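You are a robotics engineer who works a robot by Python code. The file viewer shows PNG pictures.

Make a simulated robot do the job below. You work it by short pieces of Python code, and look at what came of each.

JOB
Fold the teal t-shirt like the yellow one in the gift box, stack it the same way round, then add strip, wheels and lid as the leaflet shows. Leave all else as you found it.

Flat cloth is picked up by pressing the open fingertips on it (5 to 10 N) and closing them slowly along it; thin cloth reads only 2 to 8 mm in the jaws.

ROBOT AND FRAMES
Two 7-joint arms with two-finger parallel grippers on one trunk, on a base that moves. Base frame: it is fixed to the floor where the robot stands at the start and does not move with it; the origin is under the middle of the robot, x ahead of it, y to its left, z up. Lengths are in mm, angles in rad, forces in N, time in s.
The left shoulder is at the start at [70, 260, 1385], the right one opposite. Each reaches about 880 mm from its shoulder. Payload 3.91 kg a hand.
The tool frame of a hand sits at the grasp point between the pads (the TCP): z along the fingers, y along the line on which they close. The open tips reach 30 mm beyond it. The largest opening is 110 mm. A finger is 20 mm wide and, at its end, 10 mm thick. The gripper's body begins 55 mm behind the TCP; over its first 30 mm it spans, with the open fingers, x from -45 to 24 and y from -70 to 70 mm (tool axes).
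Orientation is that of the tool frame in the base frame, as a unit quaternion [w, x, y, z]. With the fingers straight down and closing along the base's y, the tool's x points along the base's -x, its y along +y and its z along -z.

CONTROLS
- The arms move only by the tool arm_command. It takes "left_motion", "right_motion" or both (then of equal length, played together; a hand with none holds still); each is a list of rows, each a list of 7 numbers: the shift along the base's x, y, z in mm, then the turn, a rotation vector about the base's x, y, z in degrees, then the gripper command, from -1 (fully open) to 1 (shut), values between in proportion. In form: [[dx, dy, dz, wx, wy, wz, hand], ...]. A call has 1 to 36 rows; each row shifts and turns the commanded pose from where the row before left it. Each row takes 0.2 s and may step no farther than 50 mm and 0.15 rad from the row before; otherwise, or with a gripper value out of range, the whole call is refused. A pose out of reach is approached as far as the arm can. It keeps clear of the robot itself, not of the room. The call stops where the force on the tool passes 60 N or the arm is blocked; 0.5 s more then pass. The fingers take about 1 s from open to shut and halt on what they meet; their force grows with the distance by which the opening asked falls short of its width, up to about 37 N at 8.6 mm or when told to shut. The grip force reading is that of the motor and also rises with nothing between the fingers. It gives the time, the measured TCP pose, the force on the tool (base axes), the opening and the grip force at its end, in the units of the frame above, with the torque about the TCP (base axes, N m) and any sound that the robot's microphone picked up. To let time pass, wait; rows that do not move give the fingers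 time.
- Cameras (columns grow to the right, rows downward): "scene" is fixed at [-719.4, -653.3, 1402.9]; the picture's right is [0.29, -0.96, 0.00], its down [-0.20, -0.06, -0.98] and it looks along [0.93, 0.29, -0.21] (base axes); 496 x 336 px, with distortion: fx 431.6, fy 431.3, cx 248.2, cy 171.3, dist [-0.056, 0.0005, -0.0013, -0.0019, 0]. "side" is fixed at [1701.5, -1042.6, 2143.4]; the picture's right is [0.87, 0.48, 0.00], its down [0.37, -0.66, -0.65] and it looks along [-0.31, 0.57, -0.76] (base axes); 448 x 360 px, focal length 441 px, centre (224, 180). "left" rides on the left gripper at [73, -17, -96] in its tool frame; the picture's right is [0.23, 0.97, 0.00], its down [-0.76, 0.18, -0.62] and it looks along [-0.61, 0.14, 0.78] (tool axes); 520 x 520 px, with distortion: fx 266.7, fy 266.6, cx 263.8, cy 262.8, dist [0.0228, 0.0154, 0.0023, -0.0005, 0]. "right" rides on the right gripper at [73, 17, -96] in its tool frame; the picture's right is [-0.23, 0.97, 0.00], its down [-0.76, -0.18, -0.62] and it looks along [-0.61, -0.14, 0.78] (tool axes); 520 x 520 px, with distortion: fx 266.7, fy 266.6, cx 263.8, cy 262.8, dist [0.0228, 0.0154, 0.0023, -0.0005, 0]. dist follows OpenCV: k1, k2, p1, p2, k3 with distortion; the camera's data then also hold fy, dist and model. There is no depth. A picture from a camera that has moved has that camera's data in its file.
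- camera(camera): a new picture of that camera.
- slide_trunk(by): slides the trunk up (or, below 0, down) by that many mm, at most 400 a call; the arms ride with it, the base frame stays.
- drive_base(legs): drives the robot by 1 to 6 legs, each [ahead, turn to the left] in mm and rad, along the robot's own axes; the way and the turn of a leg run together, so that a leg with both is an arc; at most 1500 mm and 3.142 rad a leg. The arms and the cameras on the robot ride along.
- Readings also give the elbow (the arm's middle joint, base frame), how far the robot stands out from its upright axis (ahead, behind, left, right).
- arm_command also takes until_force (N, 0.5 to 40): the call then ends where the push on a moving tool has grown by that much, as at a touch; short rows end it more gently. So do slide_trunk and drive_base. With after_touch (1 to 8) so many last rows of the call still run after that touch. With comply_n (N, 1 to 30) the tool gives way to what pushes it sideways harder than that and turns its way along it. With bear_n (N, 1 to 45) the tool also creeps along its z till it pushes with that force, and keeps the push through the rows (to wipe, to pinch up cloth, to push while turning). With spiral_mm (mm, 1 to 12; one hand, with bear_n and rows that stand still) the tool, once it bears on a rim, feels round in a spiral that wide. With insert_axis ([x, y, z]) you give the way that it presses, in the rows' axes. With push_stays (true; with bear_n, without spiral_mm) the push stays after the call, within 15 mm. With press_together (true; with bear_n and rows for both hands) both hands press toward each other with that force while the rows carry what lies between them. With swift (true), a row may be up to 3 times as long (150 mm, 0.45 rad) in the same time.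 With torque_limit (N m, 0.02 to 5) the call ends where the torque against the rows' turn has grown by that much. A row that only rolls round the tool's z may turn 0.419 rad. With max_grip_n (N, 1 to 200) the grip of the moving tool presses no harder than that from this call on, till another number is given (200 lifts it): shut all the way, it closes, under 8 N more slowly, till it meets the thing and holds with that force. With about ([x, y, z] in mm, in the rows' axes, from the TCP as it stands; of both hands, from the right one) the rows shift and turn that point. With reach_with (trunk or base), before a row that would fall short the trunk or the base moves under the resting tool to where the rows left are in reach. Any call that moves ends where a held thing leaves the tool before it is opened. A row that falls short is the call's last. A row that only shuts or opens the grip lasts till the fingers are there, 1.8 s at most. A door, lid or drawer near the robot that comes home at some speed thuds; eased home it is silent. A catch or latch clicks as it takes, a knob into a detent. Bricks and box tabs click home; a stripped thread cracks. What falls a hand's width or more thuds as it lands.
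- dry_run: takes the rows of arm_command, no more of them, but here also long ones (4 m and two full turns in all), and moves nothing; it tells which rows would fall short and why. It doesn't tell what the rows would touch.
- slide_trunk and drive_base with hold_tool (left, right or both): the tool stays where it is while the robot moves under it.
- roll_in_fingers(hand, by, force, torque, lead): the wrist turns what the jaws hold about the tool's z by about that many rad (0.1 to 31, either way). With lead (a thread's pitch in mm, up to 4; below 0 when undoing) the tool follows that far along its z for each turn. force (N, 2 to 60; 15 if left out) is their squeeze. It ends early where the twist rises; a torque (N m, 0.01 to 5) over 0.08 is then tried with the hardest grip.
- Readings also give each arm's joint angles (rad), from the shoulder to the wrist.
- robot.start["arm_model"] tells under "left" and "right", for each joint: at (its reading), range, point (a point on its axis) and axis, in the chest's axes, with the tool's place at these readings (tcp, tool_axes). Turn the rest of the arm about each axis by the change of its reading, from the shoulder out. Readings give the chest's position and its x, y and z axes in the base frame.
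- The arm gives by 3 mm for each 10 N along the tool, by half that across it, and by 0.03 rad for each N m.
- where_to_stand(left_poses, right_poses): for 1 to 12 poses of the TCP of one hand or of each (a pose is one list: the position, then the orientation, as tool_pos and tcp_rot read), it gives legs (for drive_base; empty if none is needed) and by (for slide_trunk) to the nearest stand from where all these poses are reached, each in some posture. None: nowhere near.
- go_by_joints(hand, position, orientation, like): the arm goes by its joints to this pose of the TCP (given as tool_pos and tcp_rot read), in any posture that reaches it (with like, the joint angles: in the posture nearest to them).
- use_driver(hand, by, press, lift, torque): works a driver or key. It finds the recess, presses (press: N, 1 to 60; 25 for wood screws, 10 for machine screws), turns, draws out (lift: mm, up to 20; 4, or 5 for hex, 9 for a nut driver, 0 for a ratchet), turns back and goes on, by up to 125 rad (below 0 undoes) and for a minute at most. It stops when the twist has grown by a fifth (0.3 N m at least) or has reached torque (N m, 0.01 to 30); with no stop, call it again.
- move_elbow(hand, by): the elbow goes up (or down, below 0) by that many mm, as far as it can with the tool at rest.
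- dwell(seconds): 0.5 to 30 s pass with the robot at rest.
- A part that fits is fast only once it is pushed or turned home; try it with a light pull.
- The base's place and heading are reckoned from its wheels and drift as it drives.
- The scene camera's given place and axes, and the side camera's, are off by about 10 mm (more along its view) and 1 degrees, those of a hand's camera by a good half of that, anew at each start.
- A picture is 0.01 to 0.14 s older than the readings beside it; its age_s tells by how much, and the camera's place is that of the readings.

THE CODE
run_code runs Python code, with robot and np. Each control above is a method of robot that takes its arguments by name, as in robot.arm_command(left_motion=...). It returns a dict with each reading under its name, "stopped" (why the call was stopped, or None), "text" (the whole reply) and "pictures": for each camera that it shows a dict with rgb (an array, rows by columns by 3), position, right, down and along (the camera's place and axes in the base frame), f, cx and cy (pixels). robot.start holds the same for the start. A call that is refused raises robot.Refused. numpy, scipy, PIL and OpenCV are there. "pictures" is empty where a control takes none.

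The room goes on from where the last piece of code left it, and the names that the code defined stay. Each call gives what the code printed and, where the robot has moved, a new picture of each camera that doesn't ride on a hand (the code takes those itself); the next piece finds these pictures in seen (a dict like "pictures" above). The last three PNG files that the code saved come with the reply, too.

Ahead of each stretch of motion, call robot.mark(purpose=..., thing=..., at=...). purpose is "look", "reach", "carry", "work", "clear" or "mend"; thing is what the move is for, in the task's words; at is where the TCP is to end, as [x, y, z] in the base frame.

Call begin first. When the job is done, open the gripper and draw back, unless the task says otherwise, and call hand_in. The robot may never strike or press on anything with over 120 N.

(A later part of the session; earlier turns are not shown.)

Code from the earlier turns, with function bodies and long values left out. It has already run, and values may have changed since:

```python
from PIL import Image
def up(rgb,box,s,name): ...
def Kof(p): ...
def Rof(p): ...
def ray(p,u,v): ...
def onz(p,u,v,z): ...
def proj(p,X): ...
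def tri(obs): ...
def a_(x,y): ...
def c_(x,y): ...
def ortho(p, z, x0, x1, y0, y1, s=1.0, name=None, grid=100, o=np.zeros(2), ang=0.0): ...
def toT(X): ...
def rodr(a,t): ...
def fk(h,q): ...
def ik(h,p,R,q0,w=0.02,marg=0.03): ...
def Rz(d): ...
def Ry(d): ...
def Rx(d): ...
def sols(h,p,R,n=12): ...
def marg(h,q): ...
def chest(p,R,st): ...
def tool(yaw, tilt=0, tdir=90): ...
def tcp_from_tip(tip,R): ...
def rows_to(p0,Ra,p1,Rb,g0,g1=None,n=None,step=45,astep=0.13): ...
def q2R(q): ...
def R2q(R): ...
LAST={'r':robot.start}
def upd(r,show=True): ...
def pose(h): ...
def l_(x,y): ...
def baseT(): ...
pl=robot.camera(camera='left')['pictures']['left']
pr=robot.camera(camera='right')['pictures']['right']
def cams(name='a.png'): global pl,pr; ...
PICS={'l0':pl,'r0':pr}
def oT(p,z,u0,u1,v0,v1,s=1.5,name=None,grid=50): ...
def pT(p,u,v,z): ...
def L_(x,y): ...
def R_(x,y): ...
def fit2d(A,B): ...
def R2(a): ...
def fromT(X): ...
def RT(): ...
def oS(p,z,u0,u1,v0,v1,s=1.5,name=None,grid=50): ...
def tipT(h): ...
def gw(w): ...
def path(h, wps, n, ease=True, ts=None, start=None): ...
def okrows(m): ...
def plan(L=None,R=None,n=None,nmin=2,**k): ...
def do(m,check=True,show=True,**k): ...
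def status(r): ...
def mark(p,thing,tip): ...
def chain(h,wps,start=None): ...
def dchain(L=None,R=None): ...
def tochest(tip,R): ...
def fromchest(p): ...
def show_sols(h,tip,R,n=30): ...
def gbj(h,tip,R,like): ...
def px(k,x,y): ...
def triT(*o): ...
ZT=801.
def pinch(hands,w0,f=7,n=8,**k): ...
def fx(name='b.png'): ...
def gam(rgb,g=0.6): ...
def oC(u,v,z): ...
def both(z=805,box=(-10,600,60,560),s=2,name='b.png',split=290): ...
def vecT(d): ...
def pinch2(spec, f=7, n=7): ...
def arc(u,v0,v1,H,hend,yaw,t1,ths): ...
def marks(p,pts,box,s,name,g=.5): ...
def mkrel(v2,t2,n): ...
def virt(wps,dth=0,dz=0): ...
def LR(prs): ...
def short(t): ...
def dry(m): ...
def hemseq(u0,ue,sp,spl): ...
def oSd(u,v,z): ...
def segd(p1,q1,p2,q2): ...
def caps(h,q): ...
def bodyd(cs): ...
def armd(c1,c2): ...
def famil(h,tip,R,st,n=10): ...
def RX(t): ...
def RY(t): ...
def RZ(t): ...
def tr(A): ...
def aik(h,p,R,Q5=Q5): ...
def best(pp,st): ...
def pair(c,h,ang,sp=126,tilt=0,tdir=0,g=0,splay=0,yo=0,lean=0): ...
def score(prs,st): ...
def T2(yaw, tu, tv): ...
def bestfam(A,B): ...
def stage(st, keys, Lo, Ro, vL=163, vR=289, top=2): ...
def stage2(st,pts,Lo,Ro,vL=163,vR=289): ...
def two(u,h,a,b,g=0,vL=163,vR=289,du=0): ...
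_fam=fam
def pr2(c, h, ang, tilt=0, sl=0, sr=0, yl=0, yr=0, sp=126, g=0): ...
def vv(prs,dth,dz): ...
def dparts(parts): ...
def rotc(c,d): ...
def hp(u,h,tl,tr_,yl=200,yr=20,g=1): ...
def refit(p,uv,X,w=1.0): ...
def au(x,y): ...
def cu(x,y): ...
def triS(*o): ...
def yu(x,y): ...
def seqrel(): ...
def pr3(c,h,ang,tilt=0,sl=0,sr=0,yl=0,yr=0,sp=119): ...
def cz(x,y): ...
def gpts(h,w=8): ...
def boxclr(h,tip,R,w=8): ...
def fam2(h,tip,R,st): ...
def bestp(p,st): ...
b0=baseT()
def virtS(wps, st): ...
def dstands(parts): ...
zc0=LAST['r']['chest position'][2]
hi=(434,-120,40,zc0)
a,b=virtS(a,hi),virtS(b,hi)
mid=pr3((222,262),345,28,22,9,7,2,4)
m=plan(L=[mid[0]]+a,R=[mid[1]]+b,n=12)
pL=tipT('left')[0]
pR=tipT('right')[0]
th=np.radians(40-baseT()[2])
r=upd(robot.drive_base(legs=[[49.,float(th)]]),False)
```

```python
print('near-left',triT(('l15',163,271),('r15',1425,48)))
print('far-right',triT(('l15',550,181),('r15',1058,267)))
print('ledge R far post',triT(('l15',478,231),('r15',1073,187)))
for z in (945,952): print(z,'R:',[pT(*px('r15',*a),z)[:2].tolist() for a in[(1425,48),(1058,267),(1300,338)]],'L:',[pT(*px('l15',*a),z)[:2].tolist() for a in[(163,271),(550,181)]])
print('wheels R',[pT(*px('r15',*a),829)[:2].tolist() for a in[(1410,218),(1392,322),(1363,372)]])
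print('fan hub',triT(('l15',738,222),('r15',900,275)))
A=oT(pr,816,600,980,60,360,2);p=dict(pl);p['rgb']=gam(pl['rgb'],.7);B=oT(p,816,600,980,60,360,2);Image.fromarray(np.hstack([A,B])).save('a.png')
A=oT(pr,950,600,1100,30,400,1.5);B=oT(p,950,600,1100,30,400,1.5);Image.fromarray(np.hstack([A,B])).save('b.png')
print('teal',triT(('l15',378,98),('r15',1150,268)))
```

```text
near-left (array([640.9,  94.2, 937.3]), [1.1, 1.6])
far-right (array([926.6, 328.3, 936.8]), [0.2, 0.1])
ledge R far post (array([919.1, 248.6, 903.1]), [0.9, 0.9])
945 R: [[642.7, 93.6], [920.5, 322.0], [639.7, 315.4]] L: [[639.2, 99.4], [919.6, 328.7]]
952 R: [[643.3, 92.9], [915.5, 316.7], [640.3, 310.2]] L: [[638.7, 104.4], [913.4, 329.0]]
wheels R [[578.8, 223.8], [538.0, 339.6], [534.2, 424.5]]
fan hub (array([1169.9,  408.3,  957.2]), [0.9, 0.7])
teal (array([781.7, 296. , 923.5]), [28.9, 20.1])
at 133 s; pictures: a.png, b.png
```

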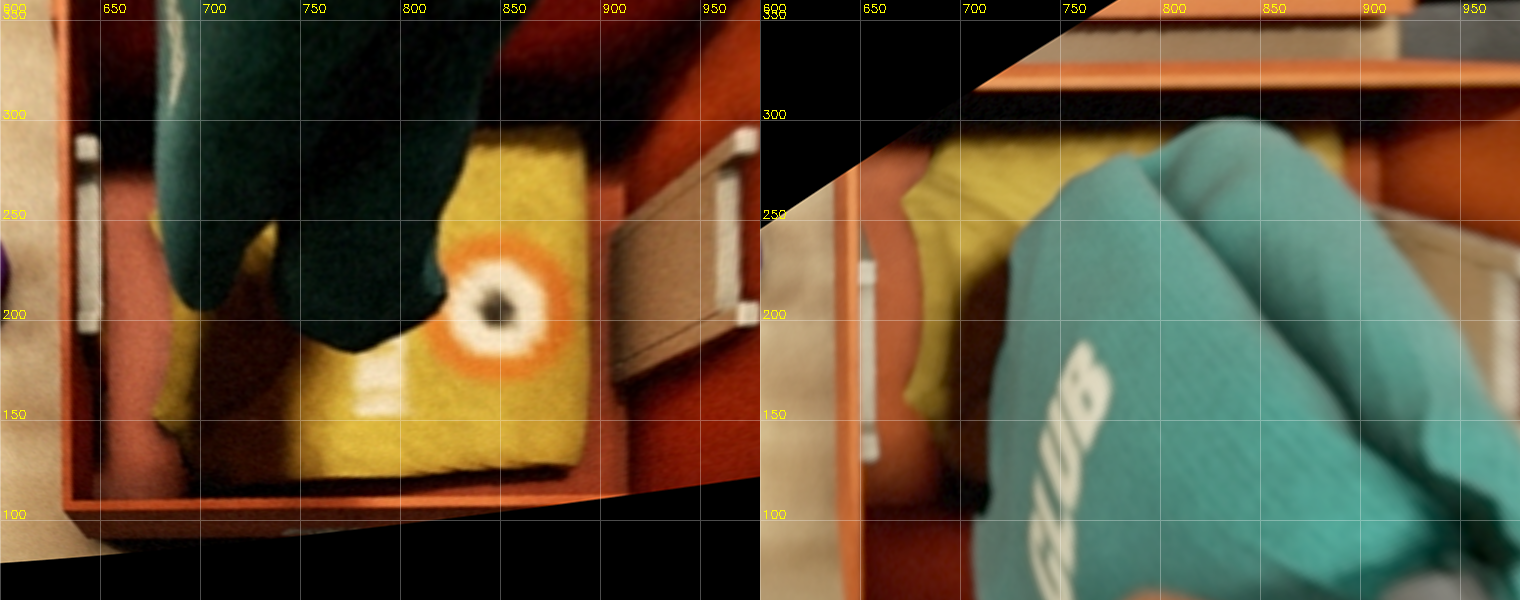

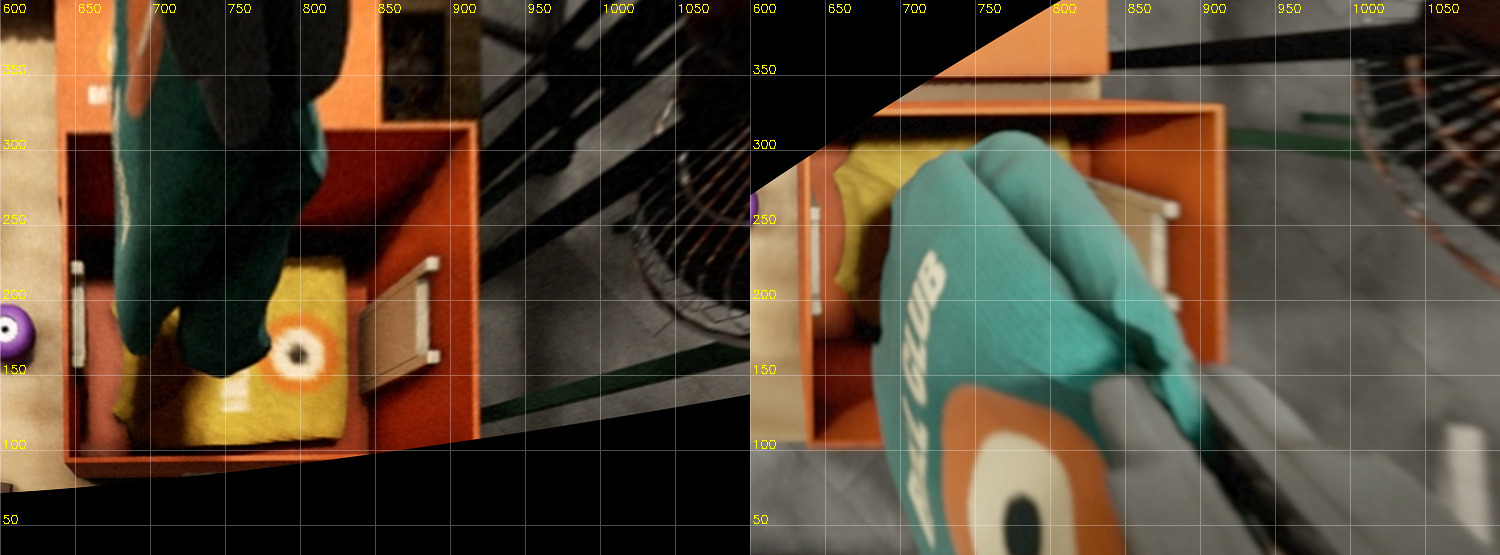

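```python
BOX=dict(u0=641,u1=926,v0=96,v1=327,z=943)
r=upd(robot.slide_trunk(by=-135),False);status(r)
cams();PICS['l16']=pl;PICS['r16']=pr
p=dict(pr);p['rgb']=gam(pr['rgb'],.6);A=oT(p,835,600,980,60,360,2);p=dict(pl);p['rgb']=gam(pl['rgb'],.7);B=oT(p,835,600,980,60,360,2);Image.fromarray(np.hstack([A,B])).save('b.png');fx('c.png');
```

```text
t 135.0 stopped: None base [ 436.9 -118.9   41.6] chest z 1249.0
  left tip [ 697.9  272.9 1051.3] F_T [-0.3 -0.6 -0.5] w 5.9 g 22.5 q [ 1.96  0.55 -1.78  2.28 -1.11 -0.02  1.36]
  right tip [ 701.2  153.9 1050.6] F_T [-0.1  0.3  0. ] w 3.4 g 37.0 q [ 2.22 -0.29 -1.82  2.14 -1.22  0.12  2.75]
at 136 s; pictures: scene, side, a.png, b.png, c.png
```

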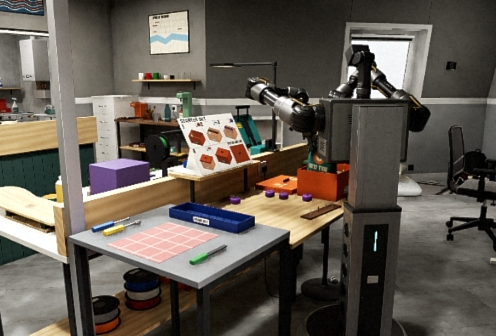

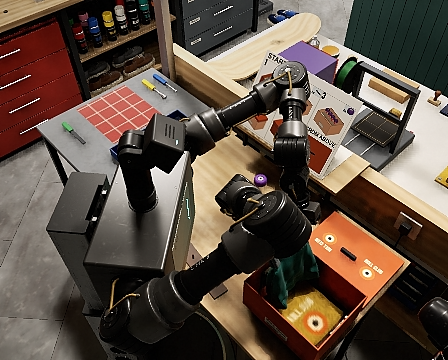

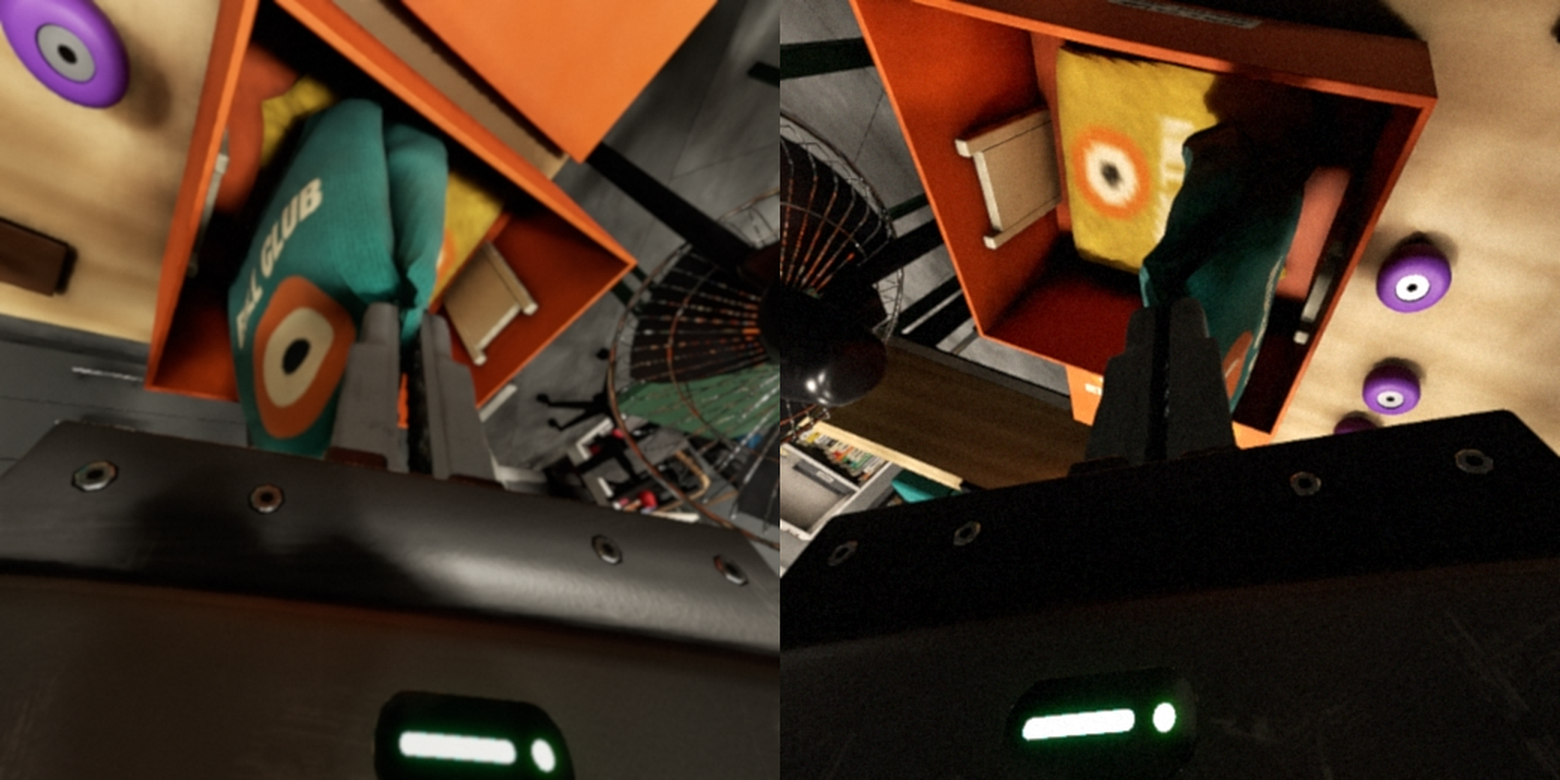

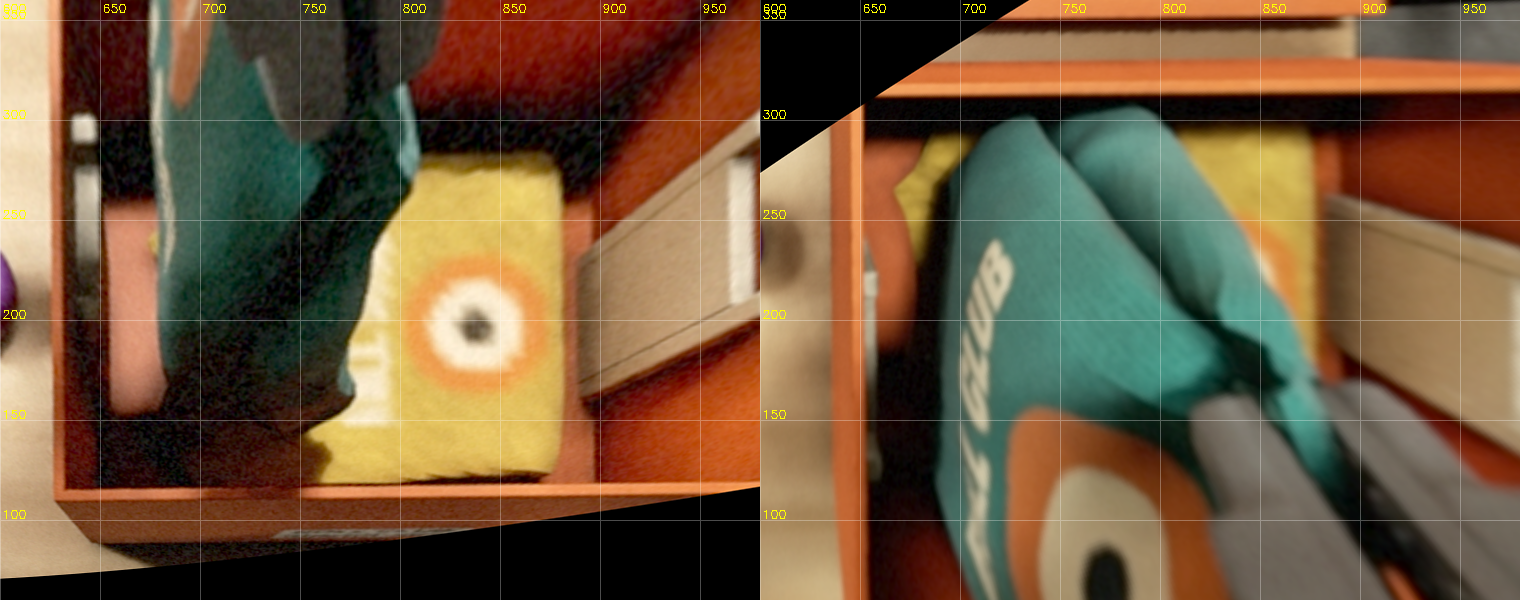

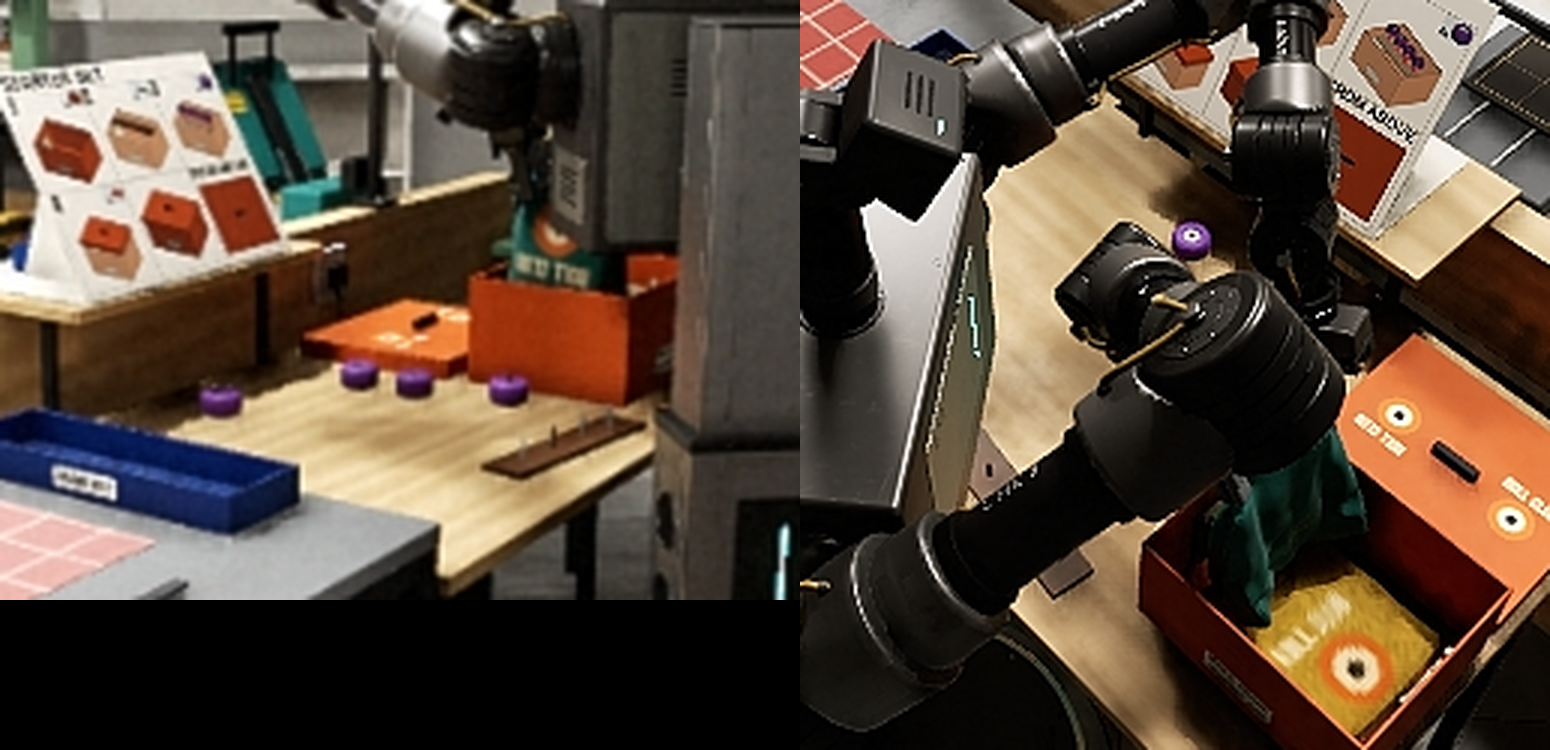

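```python
print('near-left',triT(('l15',163,271),('r15',1425,48),('l16',146,386),('r16',1436,100)))
print('far-right',triT(('l15',550,181),('r15',1058,267),('l16',636,263),('r16',984,336)))
print('far-left',triT(('r15',1300,338),('r16',1272,431)))
print('logo',triT(('r15',1166,133),('r16',1111,175)))
print('posts R',triT(('r15',1073,187),('r16',990,241),('l15',478,231),('l16',531,309)),triT(('r15',1065,104),('r16',962,148),('l16',479,359)))
def lay(uend=872,hend=68):
    return [pr3((684,207),243,-90,3,1,10,20,20),pr3((688,207),222,-90,0,1,10,20,20),pr3((730,207),190,-90,0,0,9,18,18),pr3((790,207),137,-90,0,0,8,14,14),pr3((845,207),88,-90,0,1,6,9,9),pr3((uend,207),hend,-90,0,1,5,6,6)]
b=baseT()
for zc in (1249,1200,1160):
    dstands([(lay(),(b[0],b[1],b[2],zc))])
print([[boxclr(h,*p[:2],w=26) for h,p in zip(('left','right'),q)] for q in lay()])
```

```text
near-left (array([640.6,  94.1, 937.6]), [0.9, 1.9, 1.4, 1.2])
far-right (array([924.8, 328.3, 938.6]), [0.3, 0.8, 1.9, 2.1])
far-left (array([639.5, 326.7, 930.1]), [0.8, 1.0])
logo (array([850.1, 206.8, 811. ]), [0.5, 0.5])
posts R (array([918.9, 248.1, 903.4]), [0.9, 0.9, 0.9, 0.9]) (array([917.9, 176.4, 903.6]), [1.0, 1.0, 0.2])
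dry: 6 rows; every row is in reach
dry: 6 rows; every row is in reach
dry: 6 rows; every row is in reach
[[100, 98], [81, 80], [62, 54], [40, 31], [31, 27], [10, 9]]
at 136 s; pictures: scene, side
```

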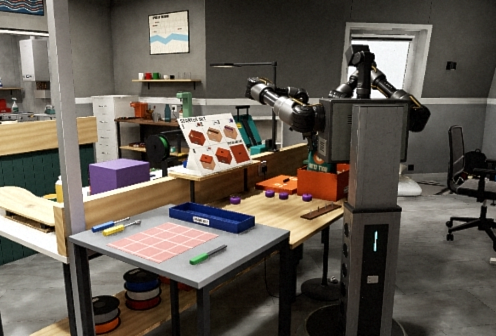

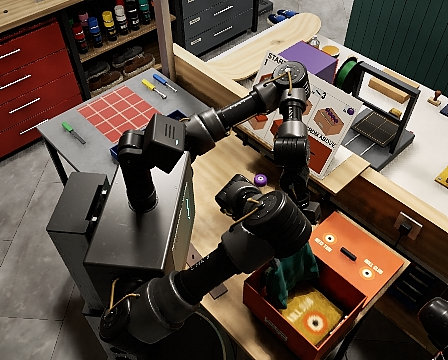

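```python
L,R=LR([pr3((686,207),232,-90,1,1,10,20,20)])
m=plan(L=L,R=R,n=6)
for k in m: m[k]+=[[0,0,0,0,0,0,1]]*2
r=do(m);cams();PICS['l17']=pl;PICS['r17']=pr
def boxview(z,name='b.png'):
    p=dict(pr);p['rgb']=gam(pr['rgb'],.5);A=oT(p,z,600,980,60,360,2);p=dict(pl);p['rgb']=gam(pl['rgb'],.65);B=oT(p,z,600,980,60,360,2);Image.fromarray(np.hstack([A,B])).save(name)
boxview(825);up(gam(robot.camera(camera='side')['pictures']['side']['rgb'],.6),(235,225,375,360),7,'c.png')
```

```text
dry: 8 rows; every row is in reach
t 137.4 stopped: None base [ 436.9 -118.9   41.6] chest z 1248.2
  left tip [ 686.4  266.  1033. ] F_T [-0.3 -0.5 -0.1] w 5.2 g 37.0 q [ 2.    0.33 -1.88  2.08 -1.21  0.27  1.36]
  right tip [ 686.   147.6 1032.8] F_T [ 0.1  0.4 -0.2] w 3.1 g 37.0 q [ 2.07 -0.08 -1.79  2.16 -1.07  0.1   2.63]
   ['left_mean force: [-0.29, -0.42, -0.19]', 'right_mean force: [0.44, 0.46, 0.0]']
at 138 s; pictures: scene, side, a.png, b.png, c.png
```

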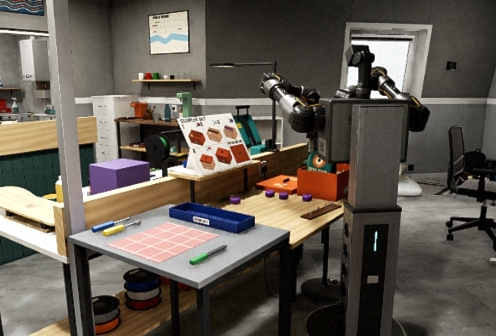

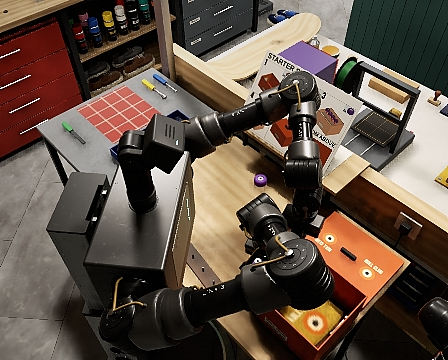

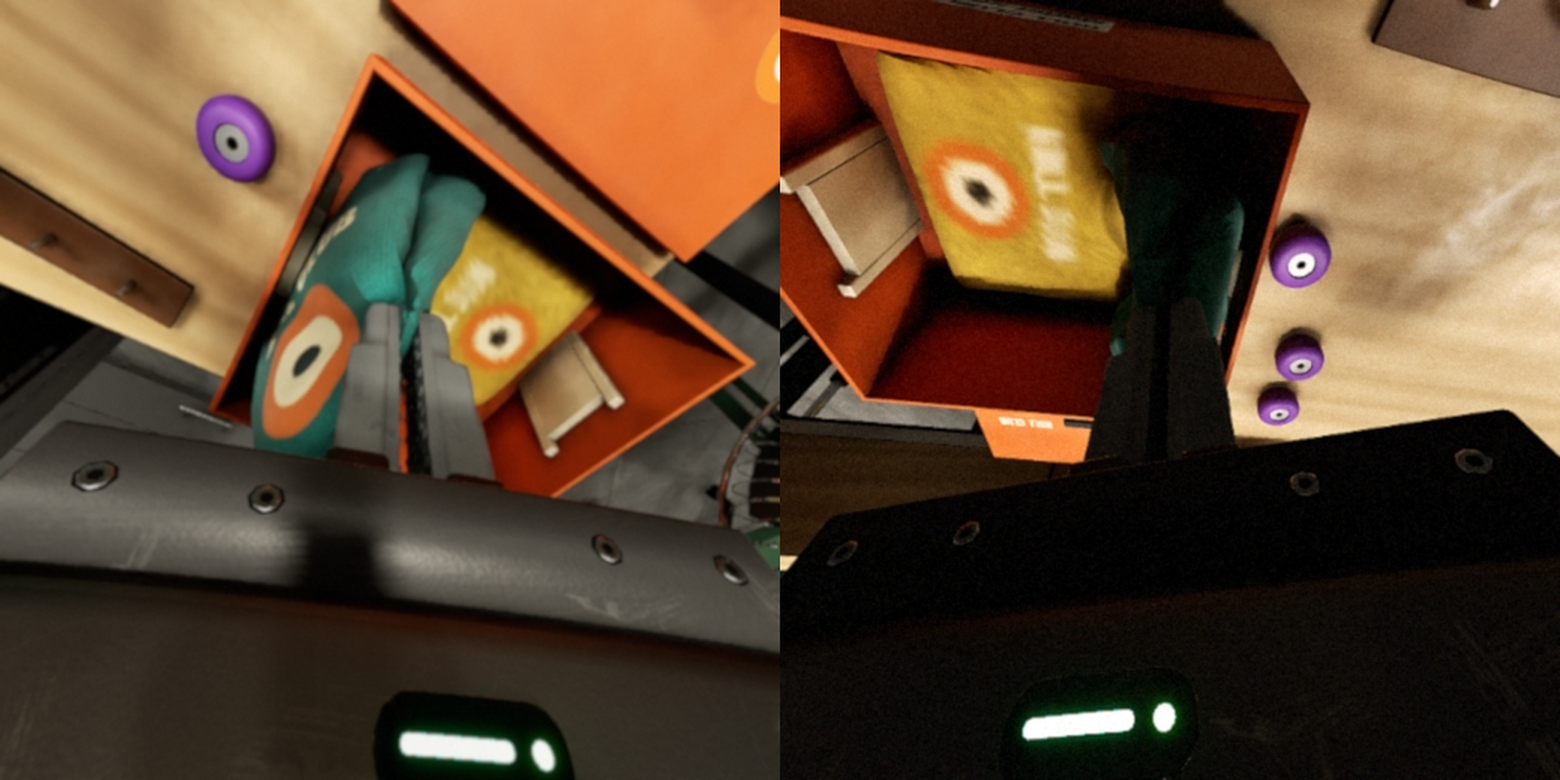

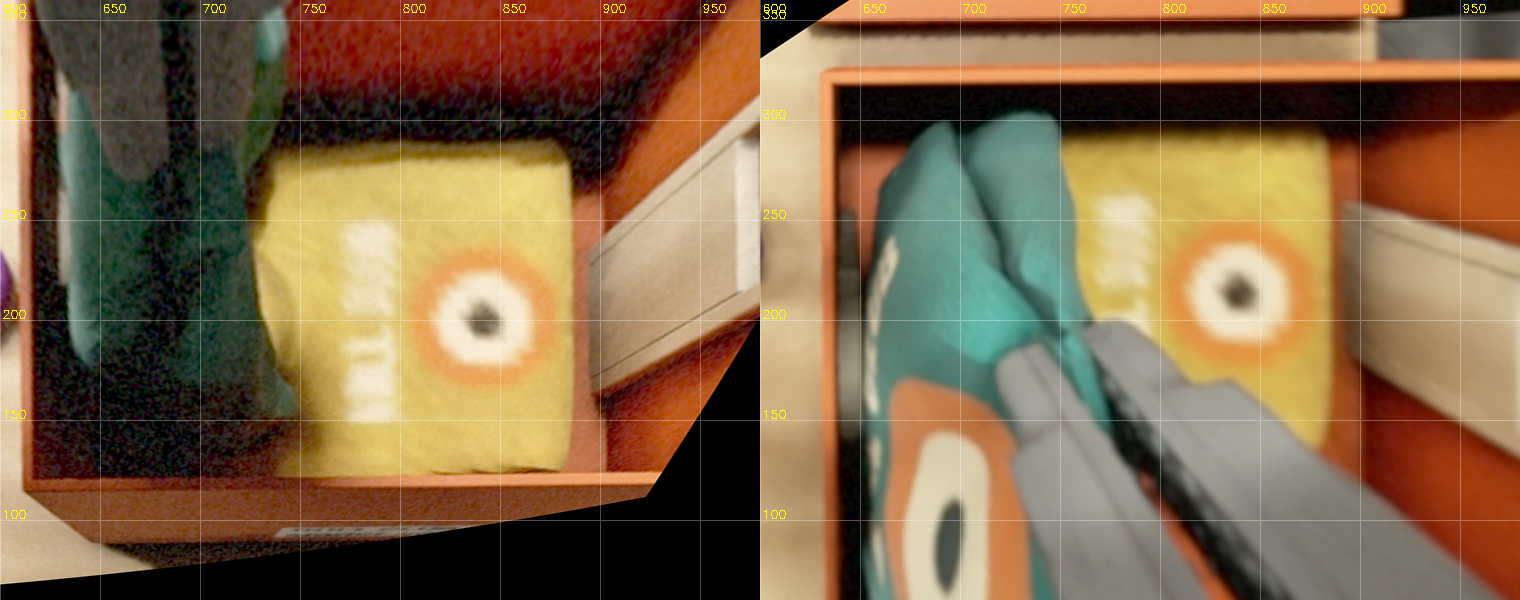

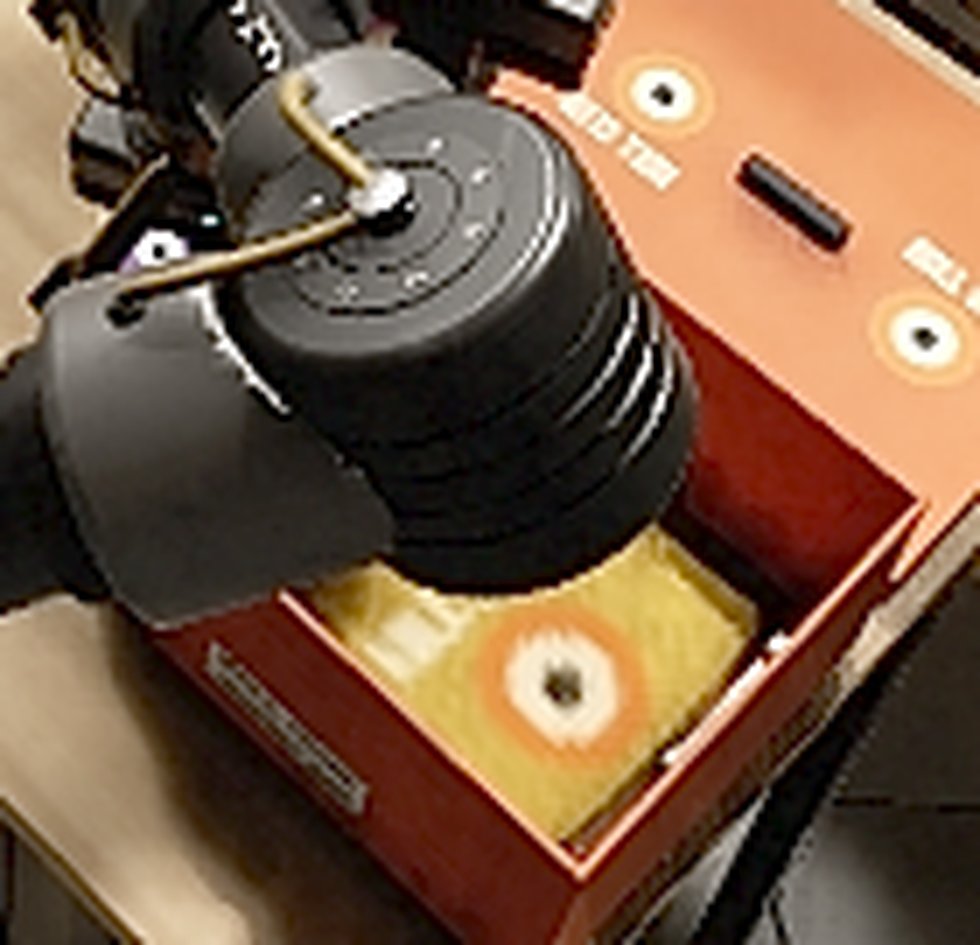

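```python
seq=[pr3((670,207),224,-90,0,1,10,20,20),pr3((683,207),207,-90,0,1,10,20,20),pr3((716,207),182,-90,0,0,9,18,18),pr3((780,207),131,-90,0,0,8,14,14),pr3((838,207),90,-90,0,1,6,8,8)]
L,R=LR(seq);m=plan(L=L,R=R,n=18)
r=do(m);cams();PICS['l18']=pl;PICS['r18']=pr
boxview(830);up(gam(robot.camera(camera='side')['pictures']['side']['rgb'],.6),(235,225,375,360),7,'c.png')
```

```text
dry: 18 rows; every row is in reach
t 142.3 stopped: None base [ 436.9 -118.9   41.6] chest z 1249.2
  left tip [837.6 266.5 889.8] F_T [-0.2 -0.2  0. ] w 5.2 g 37.5 q [ 1.69 -0.05 -2.08  1.3  -1.09  0.26  0.79]
  right tip [838.  147.3 890.6] F_T [-0.3  0.6 -0.5] w 3.1 g 37.3 q [ 1.76  0.16 -2.11  1.87 -0.96 -0.04  2.25]
at 142 s; pictures: scene, side, a.png, b.png, c.png
```

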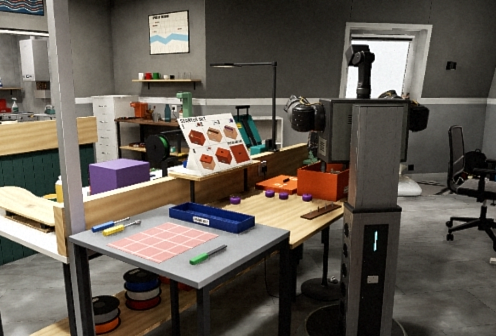

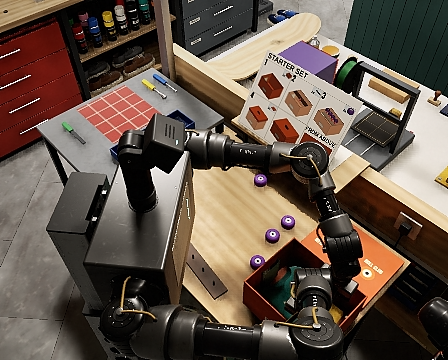

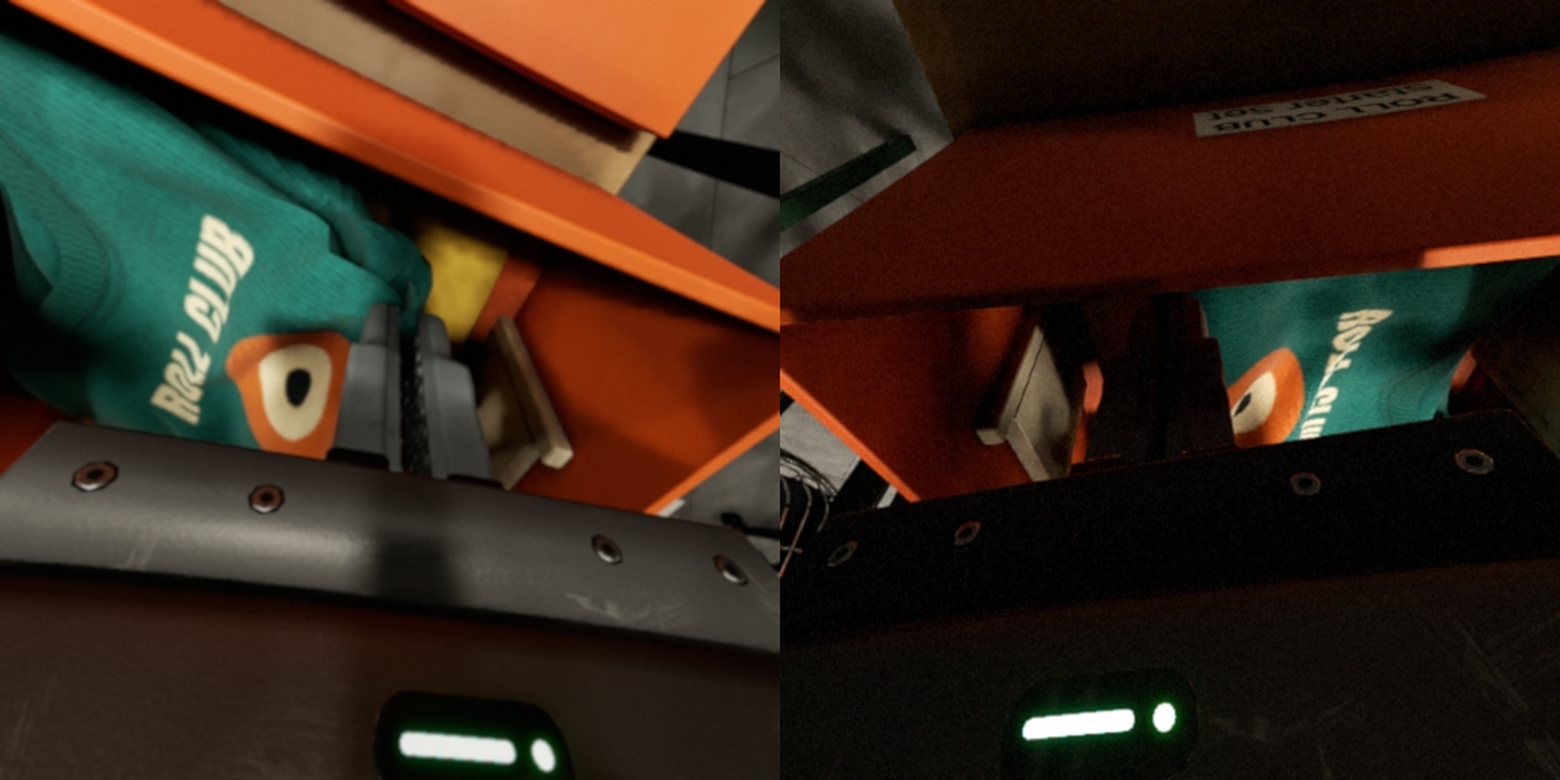

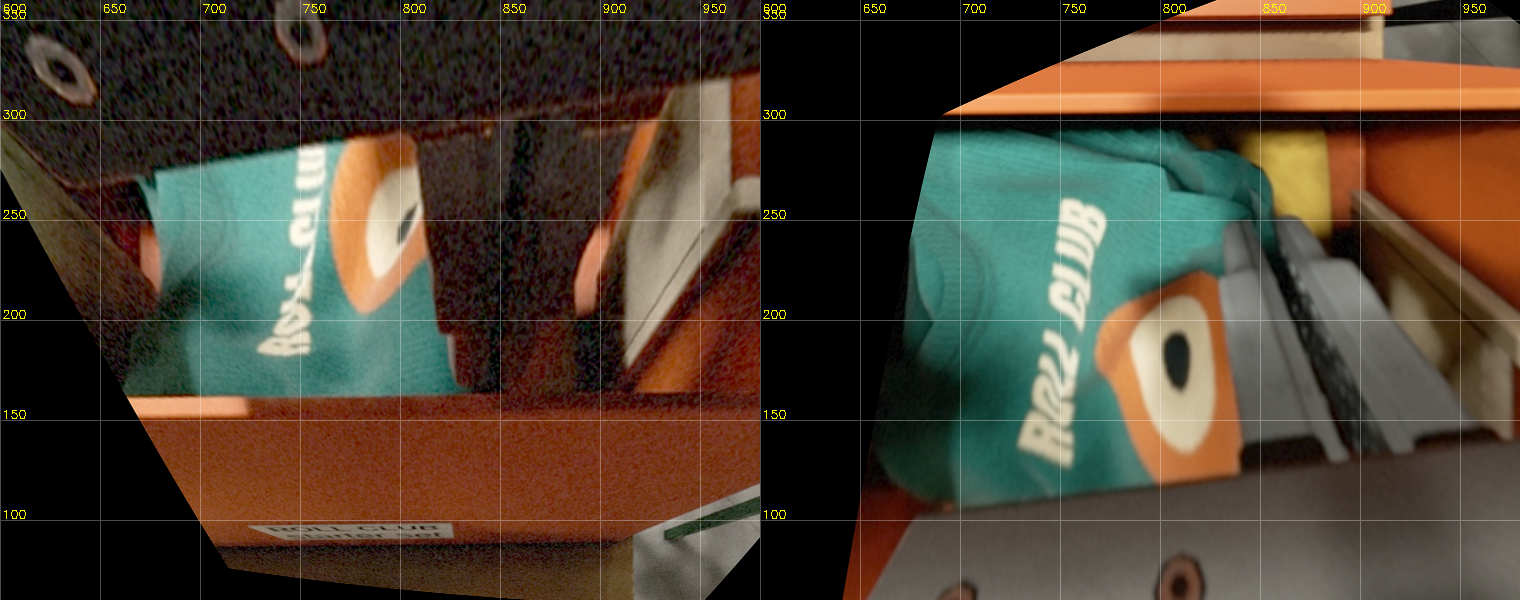

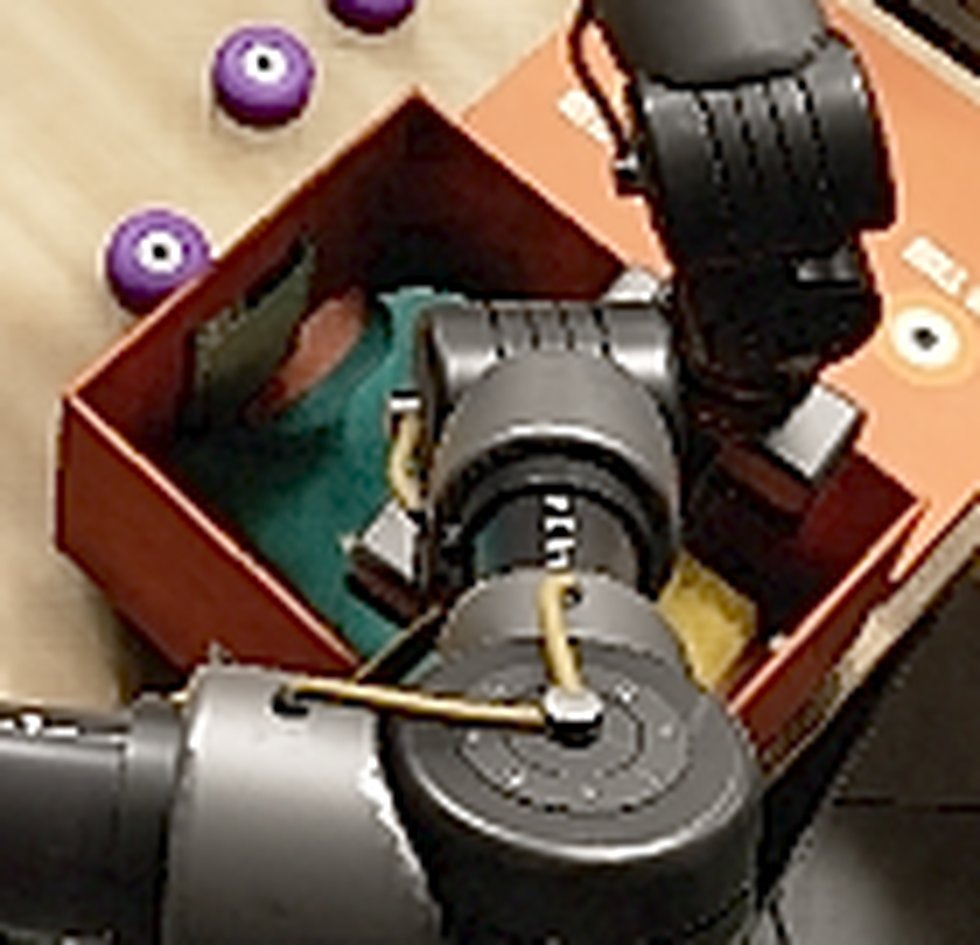

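```python
seq=[pr3((860,207),76,-90,0,1,5,6,6),pr3((877,207),68,-90,0,1,5,5,5)]
print([[boxclr(h,*p[:2],w=26) for h,p in zip(('left','right'),q)] for q in seq])
L,R=LR(seq);m=plan(L=L,R=R,n=7)
r=do(m,until_force=6);cams();PICS['l19']=pl;PICS['r19']=pr
boxview(835);up(gam(robot.camera(camera='side')['pictures']['side']['rgb'],.6),(235,225,375,360),7,'c.png')
```

```text
[[18, 18], [11, 10]]
dry: 7 rows; every row is in reach
t 144.7 stopped: None base [ 436.9 -118.9   41.6] chest z 1249.2
  left tip [877.  266.4 869.2] F_T [-0.2 -0.1 -0.1] w 5.2 g 37.0 q [ 1.63 -0.18 -2.16  1.01 -1.06  0.38  0.63]
  right tip [877.2 147.1 868.9] F_T [-0.2 -0.1  0.2] w 3.1 g 36.7 q [ 1.71  0.2  -2.14  1.75 -0.95 -0.01  2.17]
at 145 s; pictures: scene, side, a.png, b.png, c.png
```

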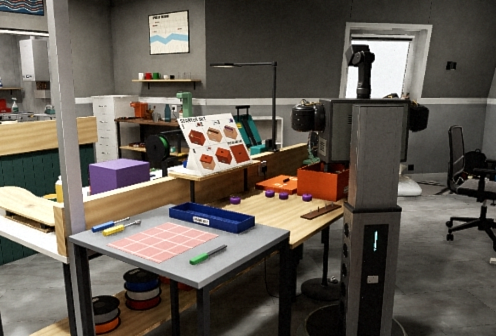

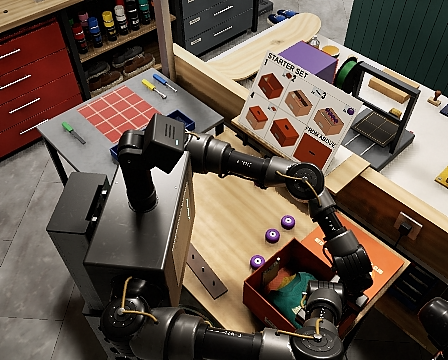

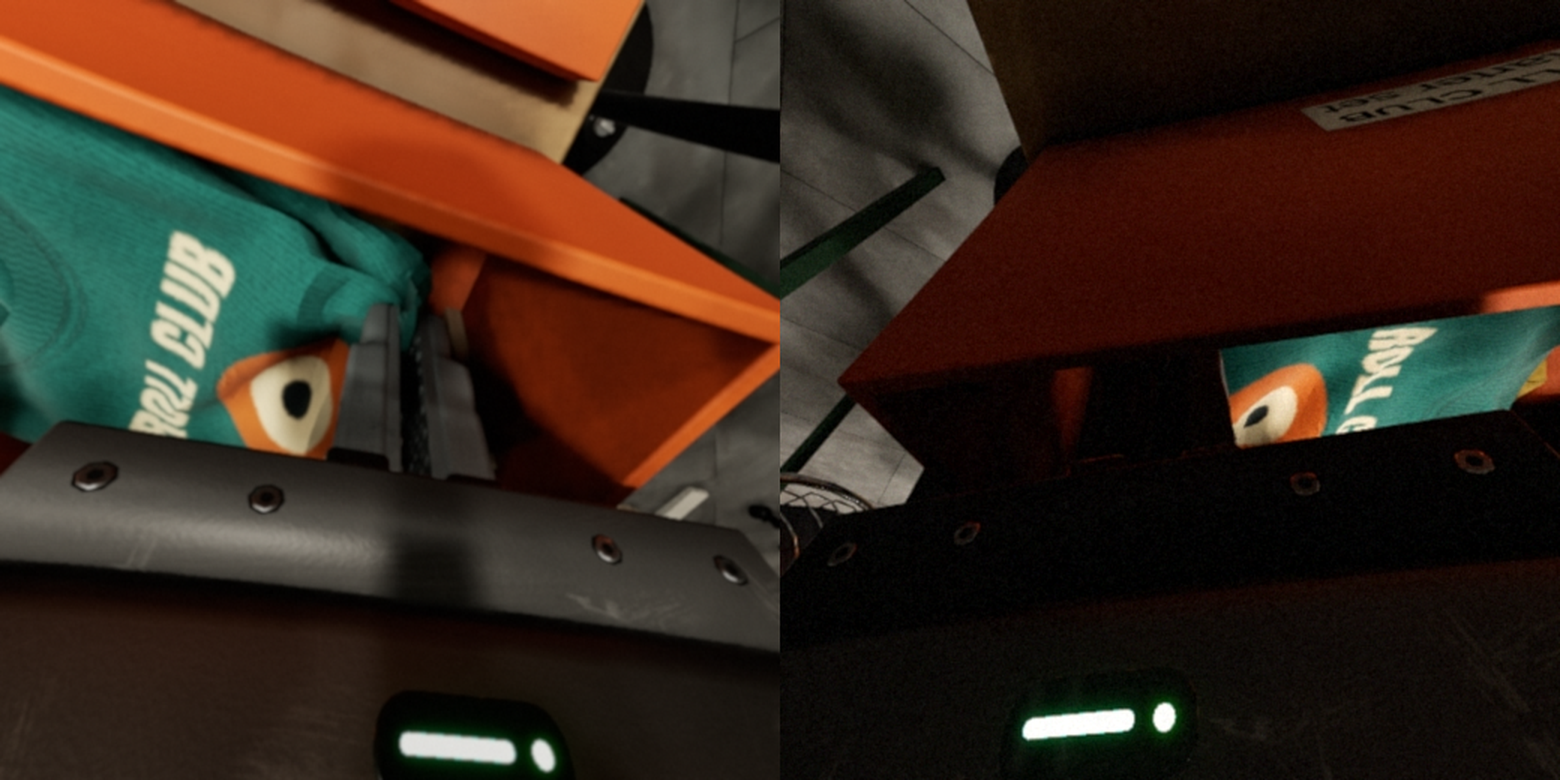

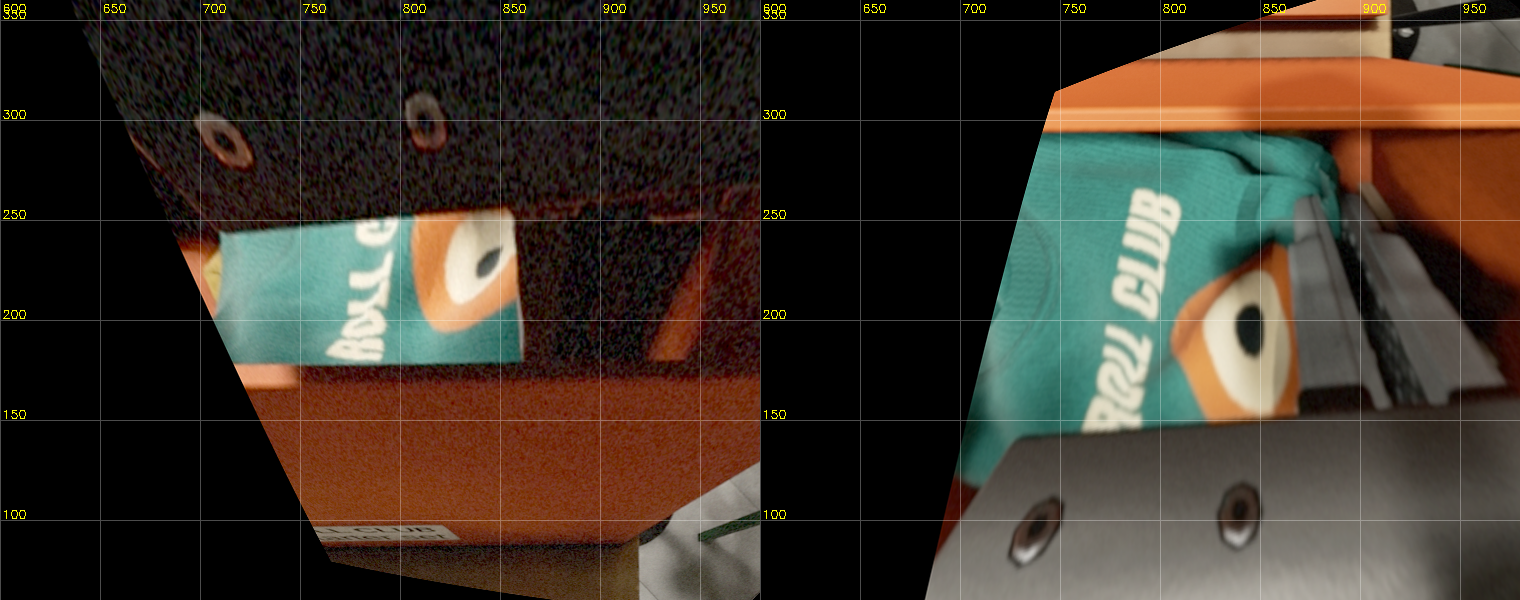

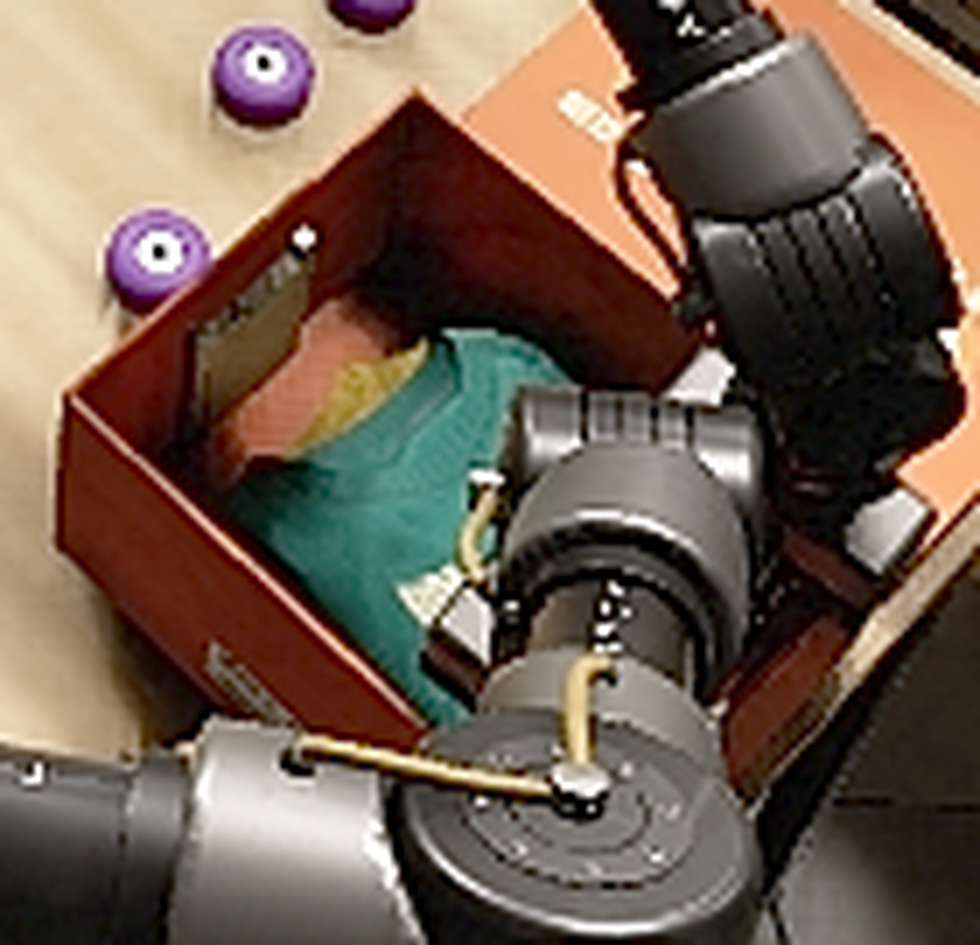

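```python
g1=gw(26)
mark('clear','folded teal t-shirt',[800,266,ZT+250])
op=[[0,0,0,0,0,0,gw(16)],[0,0,0,0,0,0,g1],[0,0,0,0,0,0,g1]]
r=do(dict(left_motion=op,right_motion=op),check=False,show=False)
seq=[pr2((878,207),115,-90,0,1,5,6,6,119,g1),pr2((850,207),190,-90,0,1,6,8,10,135,gw(50)),pr2((790,207),240,-90,0,0,6,10,18,160,gw(80))]
L,R=LR(seq);r=do(plan(L=L,R=R,n=9));cams();PICS['l20']=pl;PICS['r20']=pr
boxview(835);up(gam(robot.camera(camera='side')['pictures']['side']['rgb'],.6),(235,225,375,360),7,'c.png')
```

```text
dry: 9 rows; every row is in reach
t 152.7 stopped: None base [ 436.9 -118.9   41.6] chest z 1248.1
  left tip [ 789.4  287.3 1041. ] F_T [-0.2 -0.2 -0.2] w 80.2 g 0.1 q [ 1.97  0.13 -1.93  1.59 -1.26  0.39  0.9 ]
  right tip [ 790.1  126.8 1041.8] F_T [-0.4 -0.   0.2] w 80.4 g 0.0 q [ 2.08  0.17 -1.91  2.1  -1.06  0.22  2.34]
at 153 s; pictures: scene, side, a.png, b.png, c.png
```

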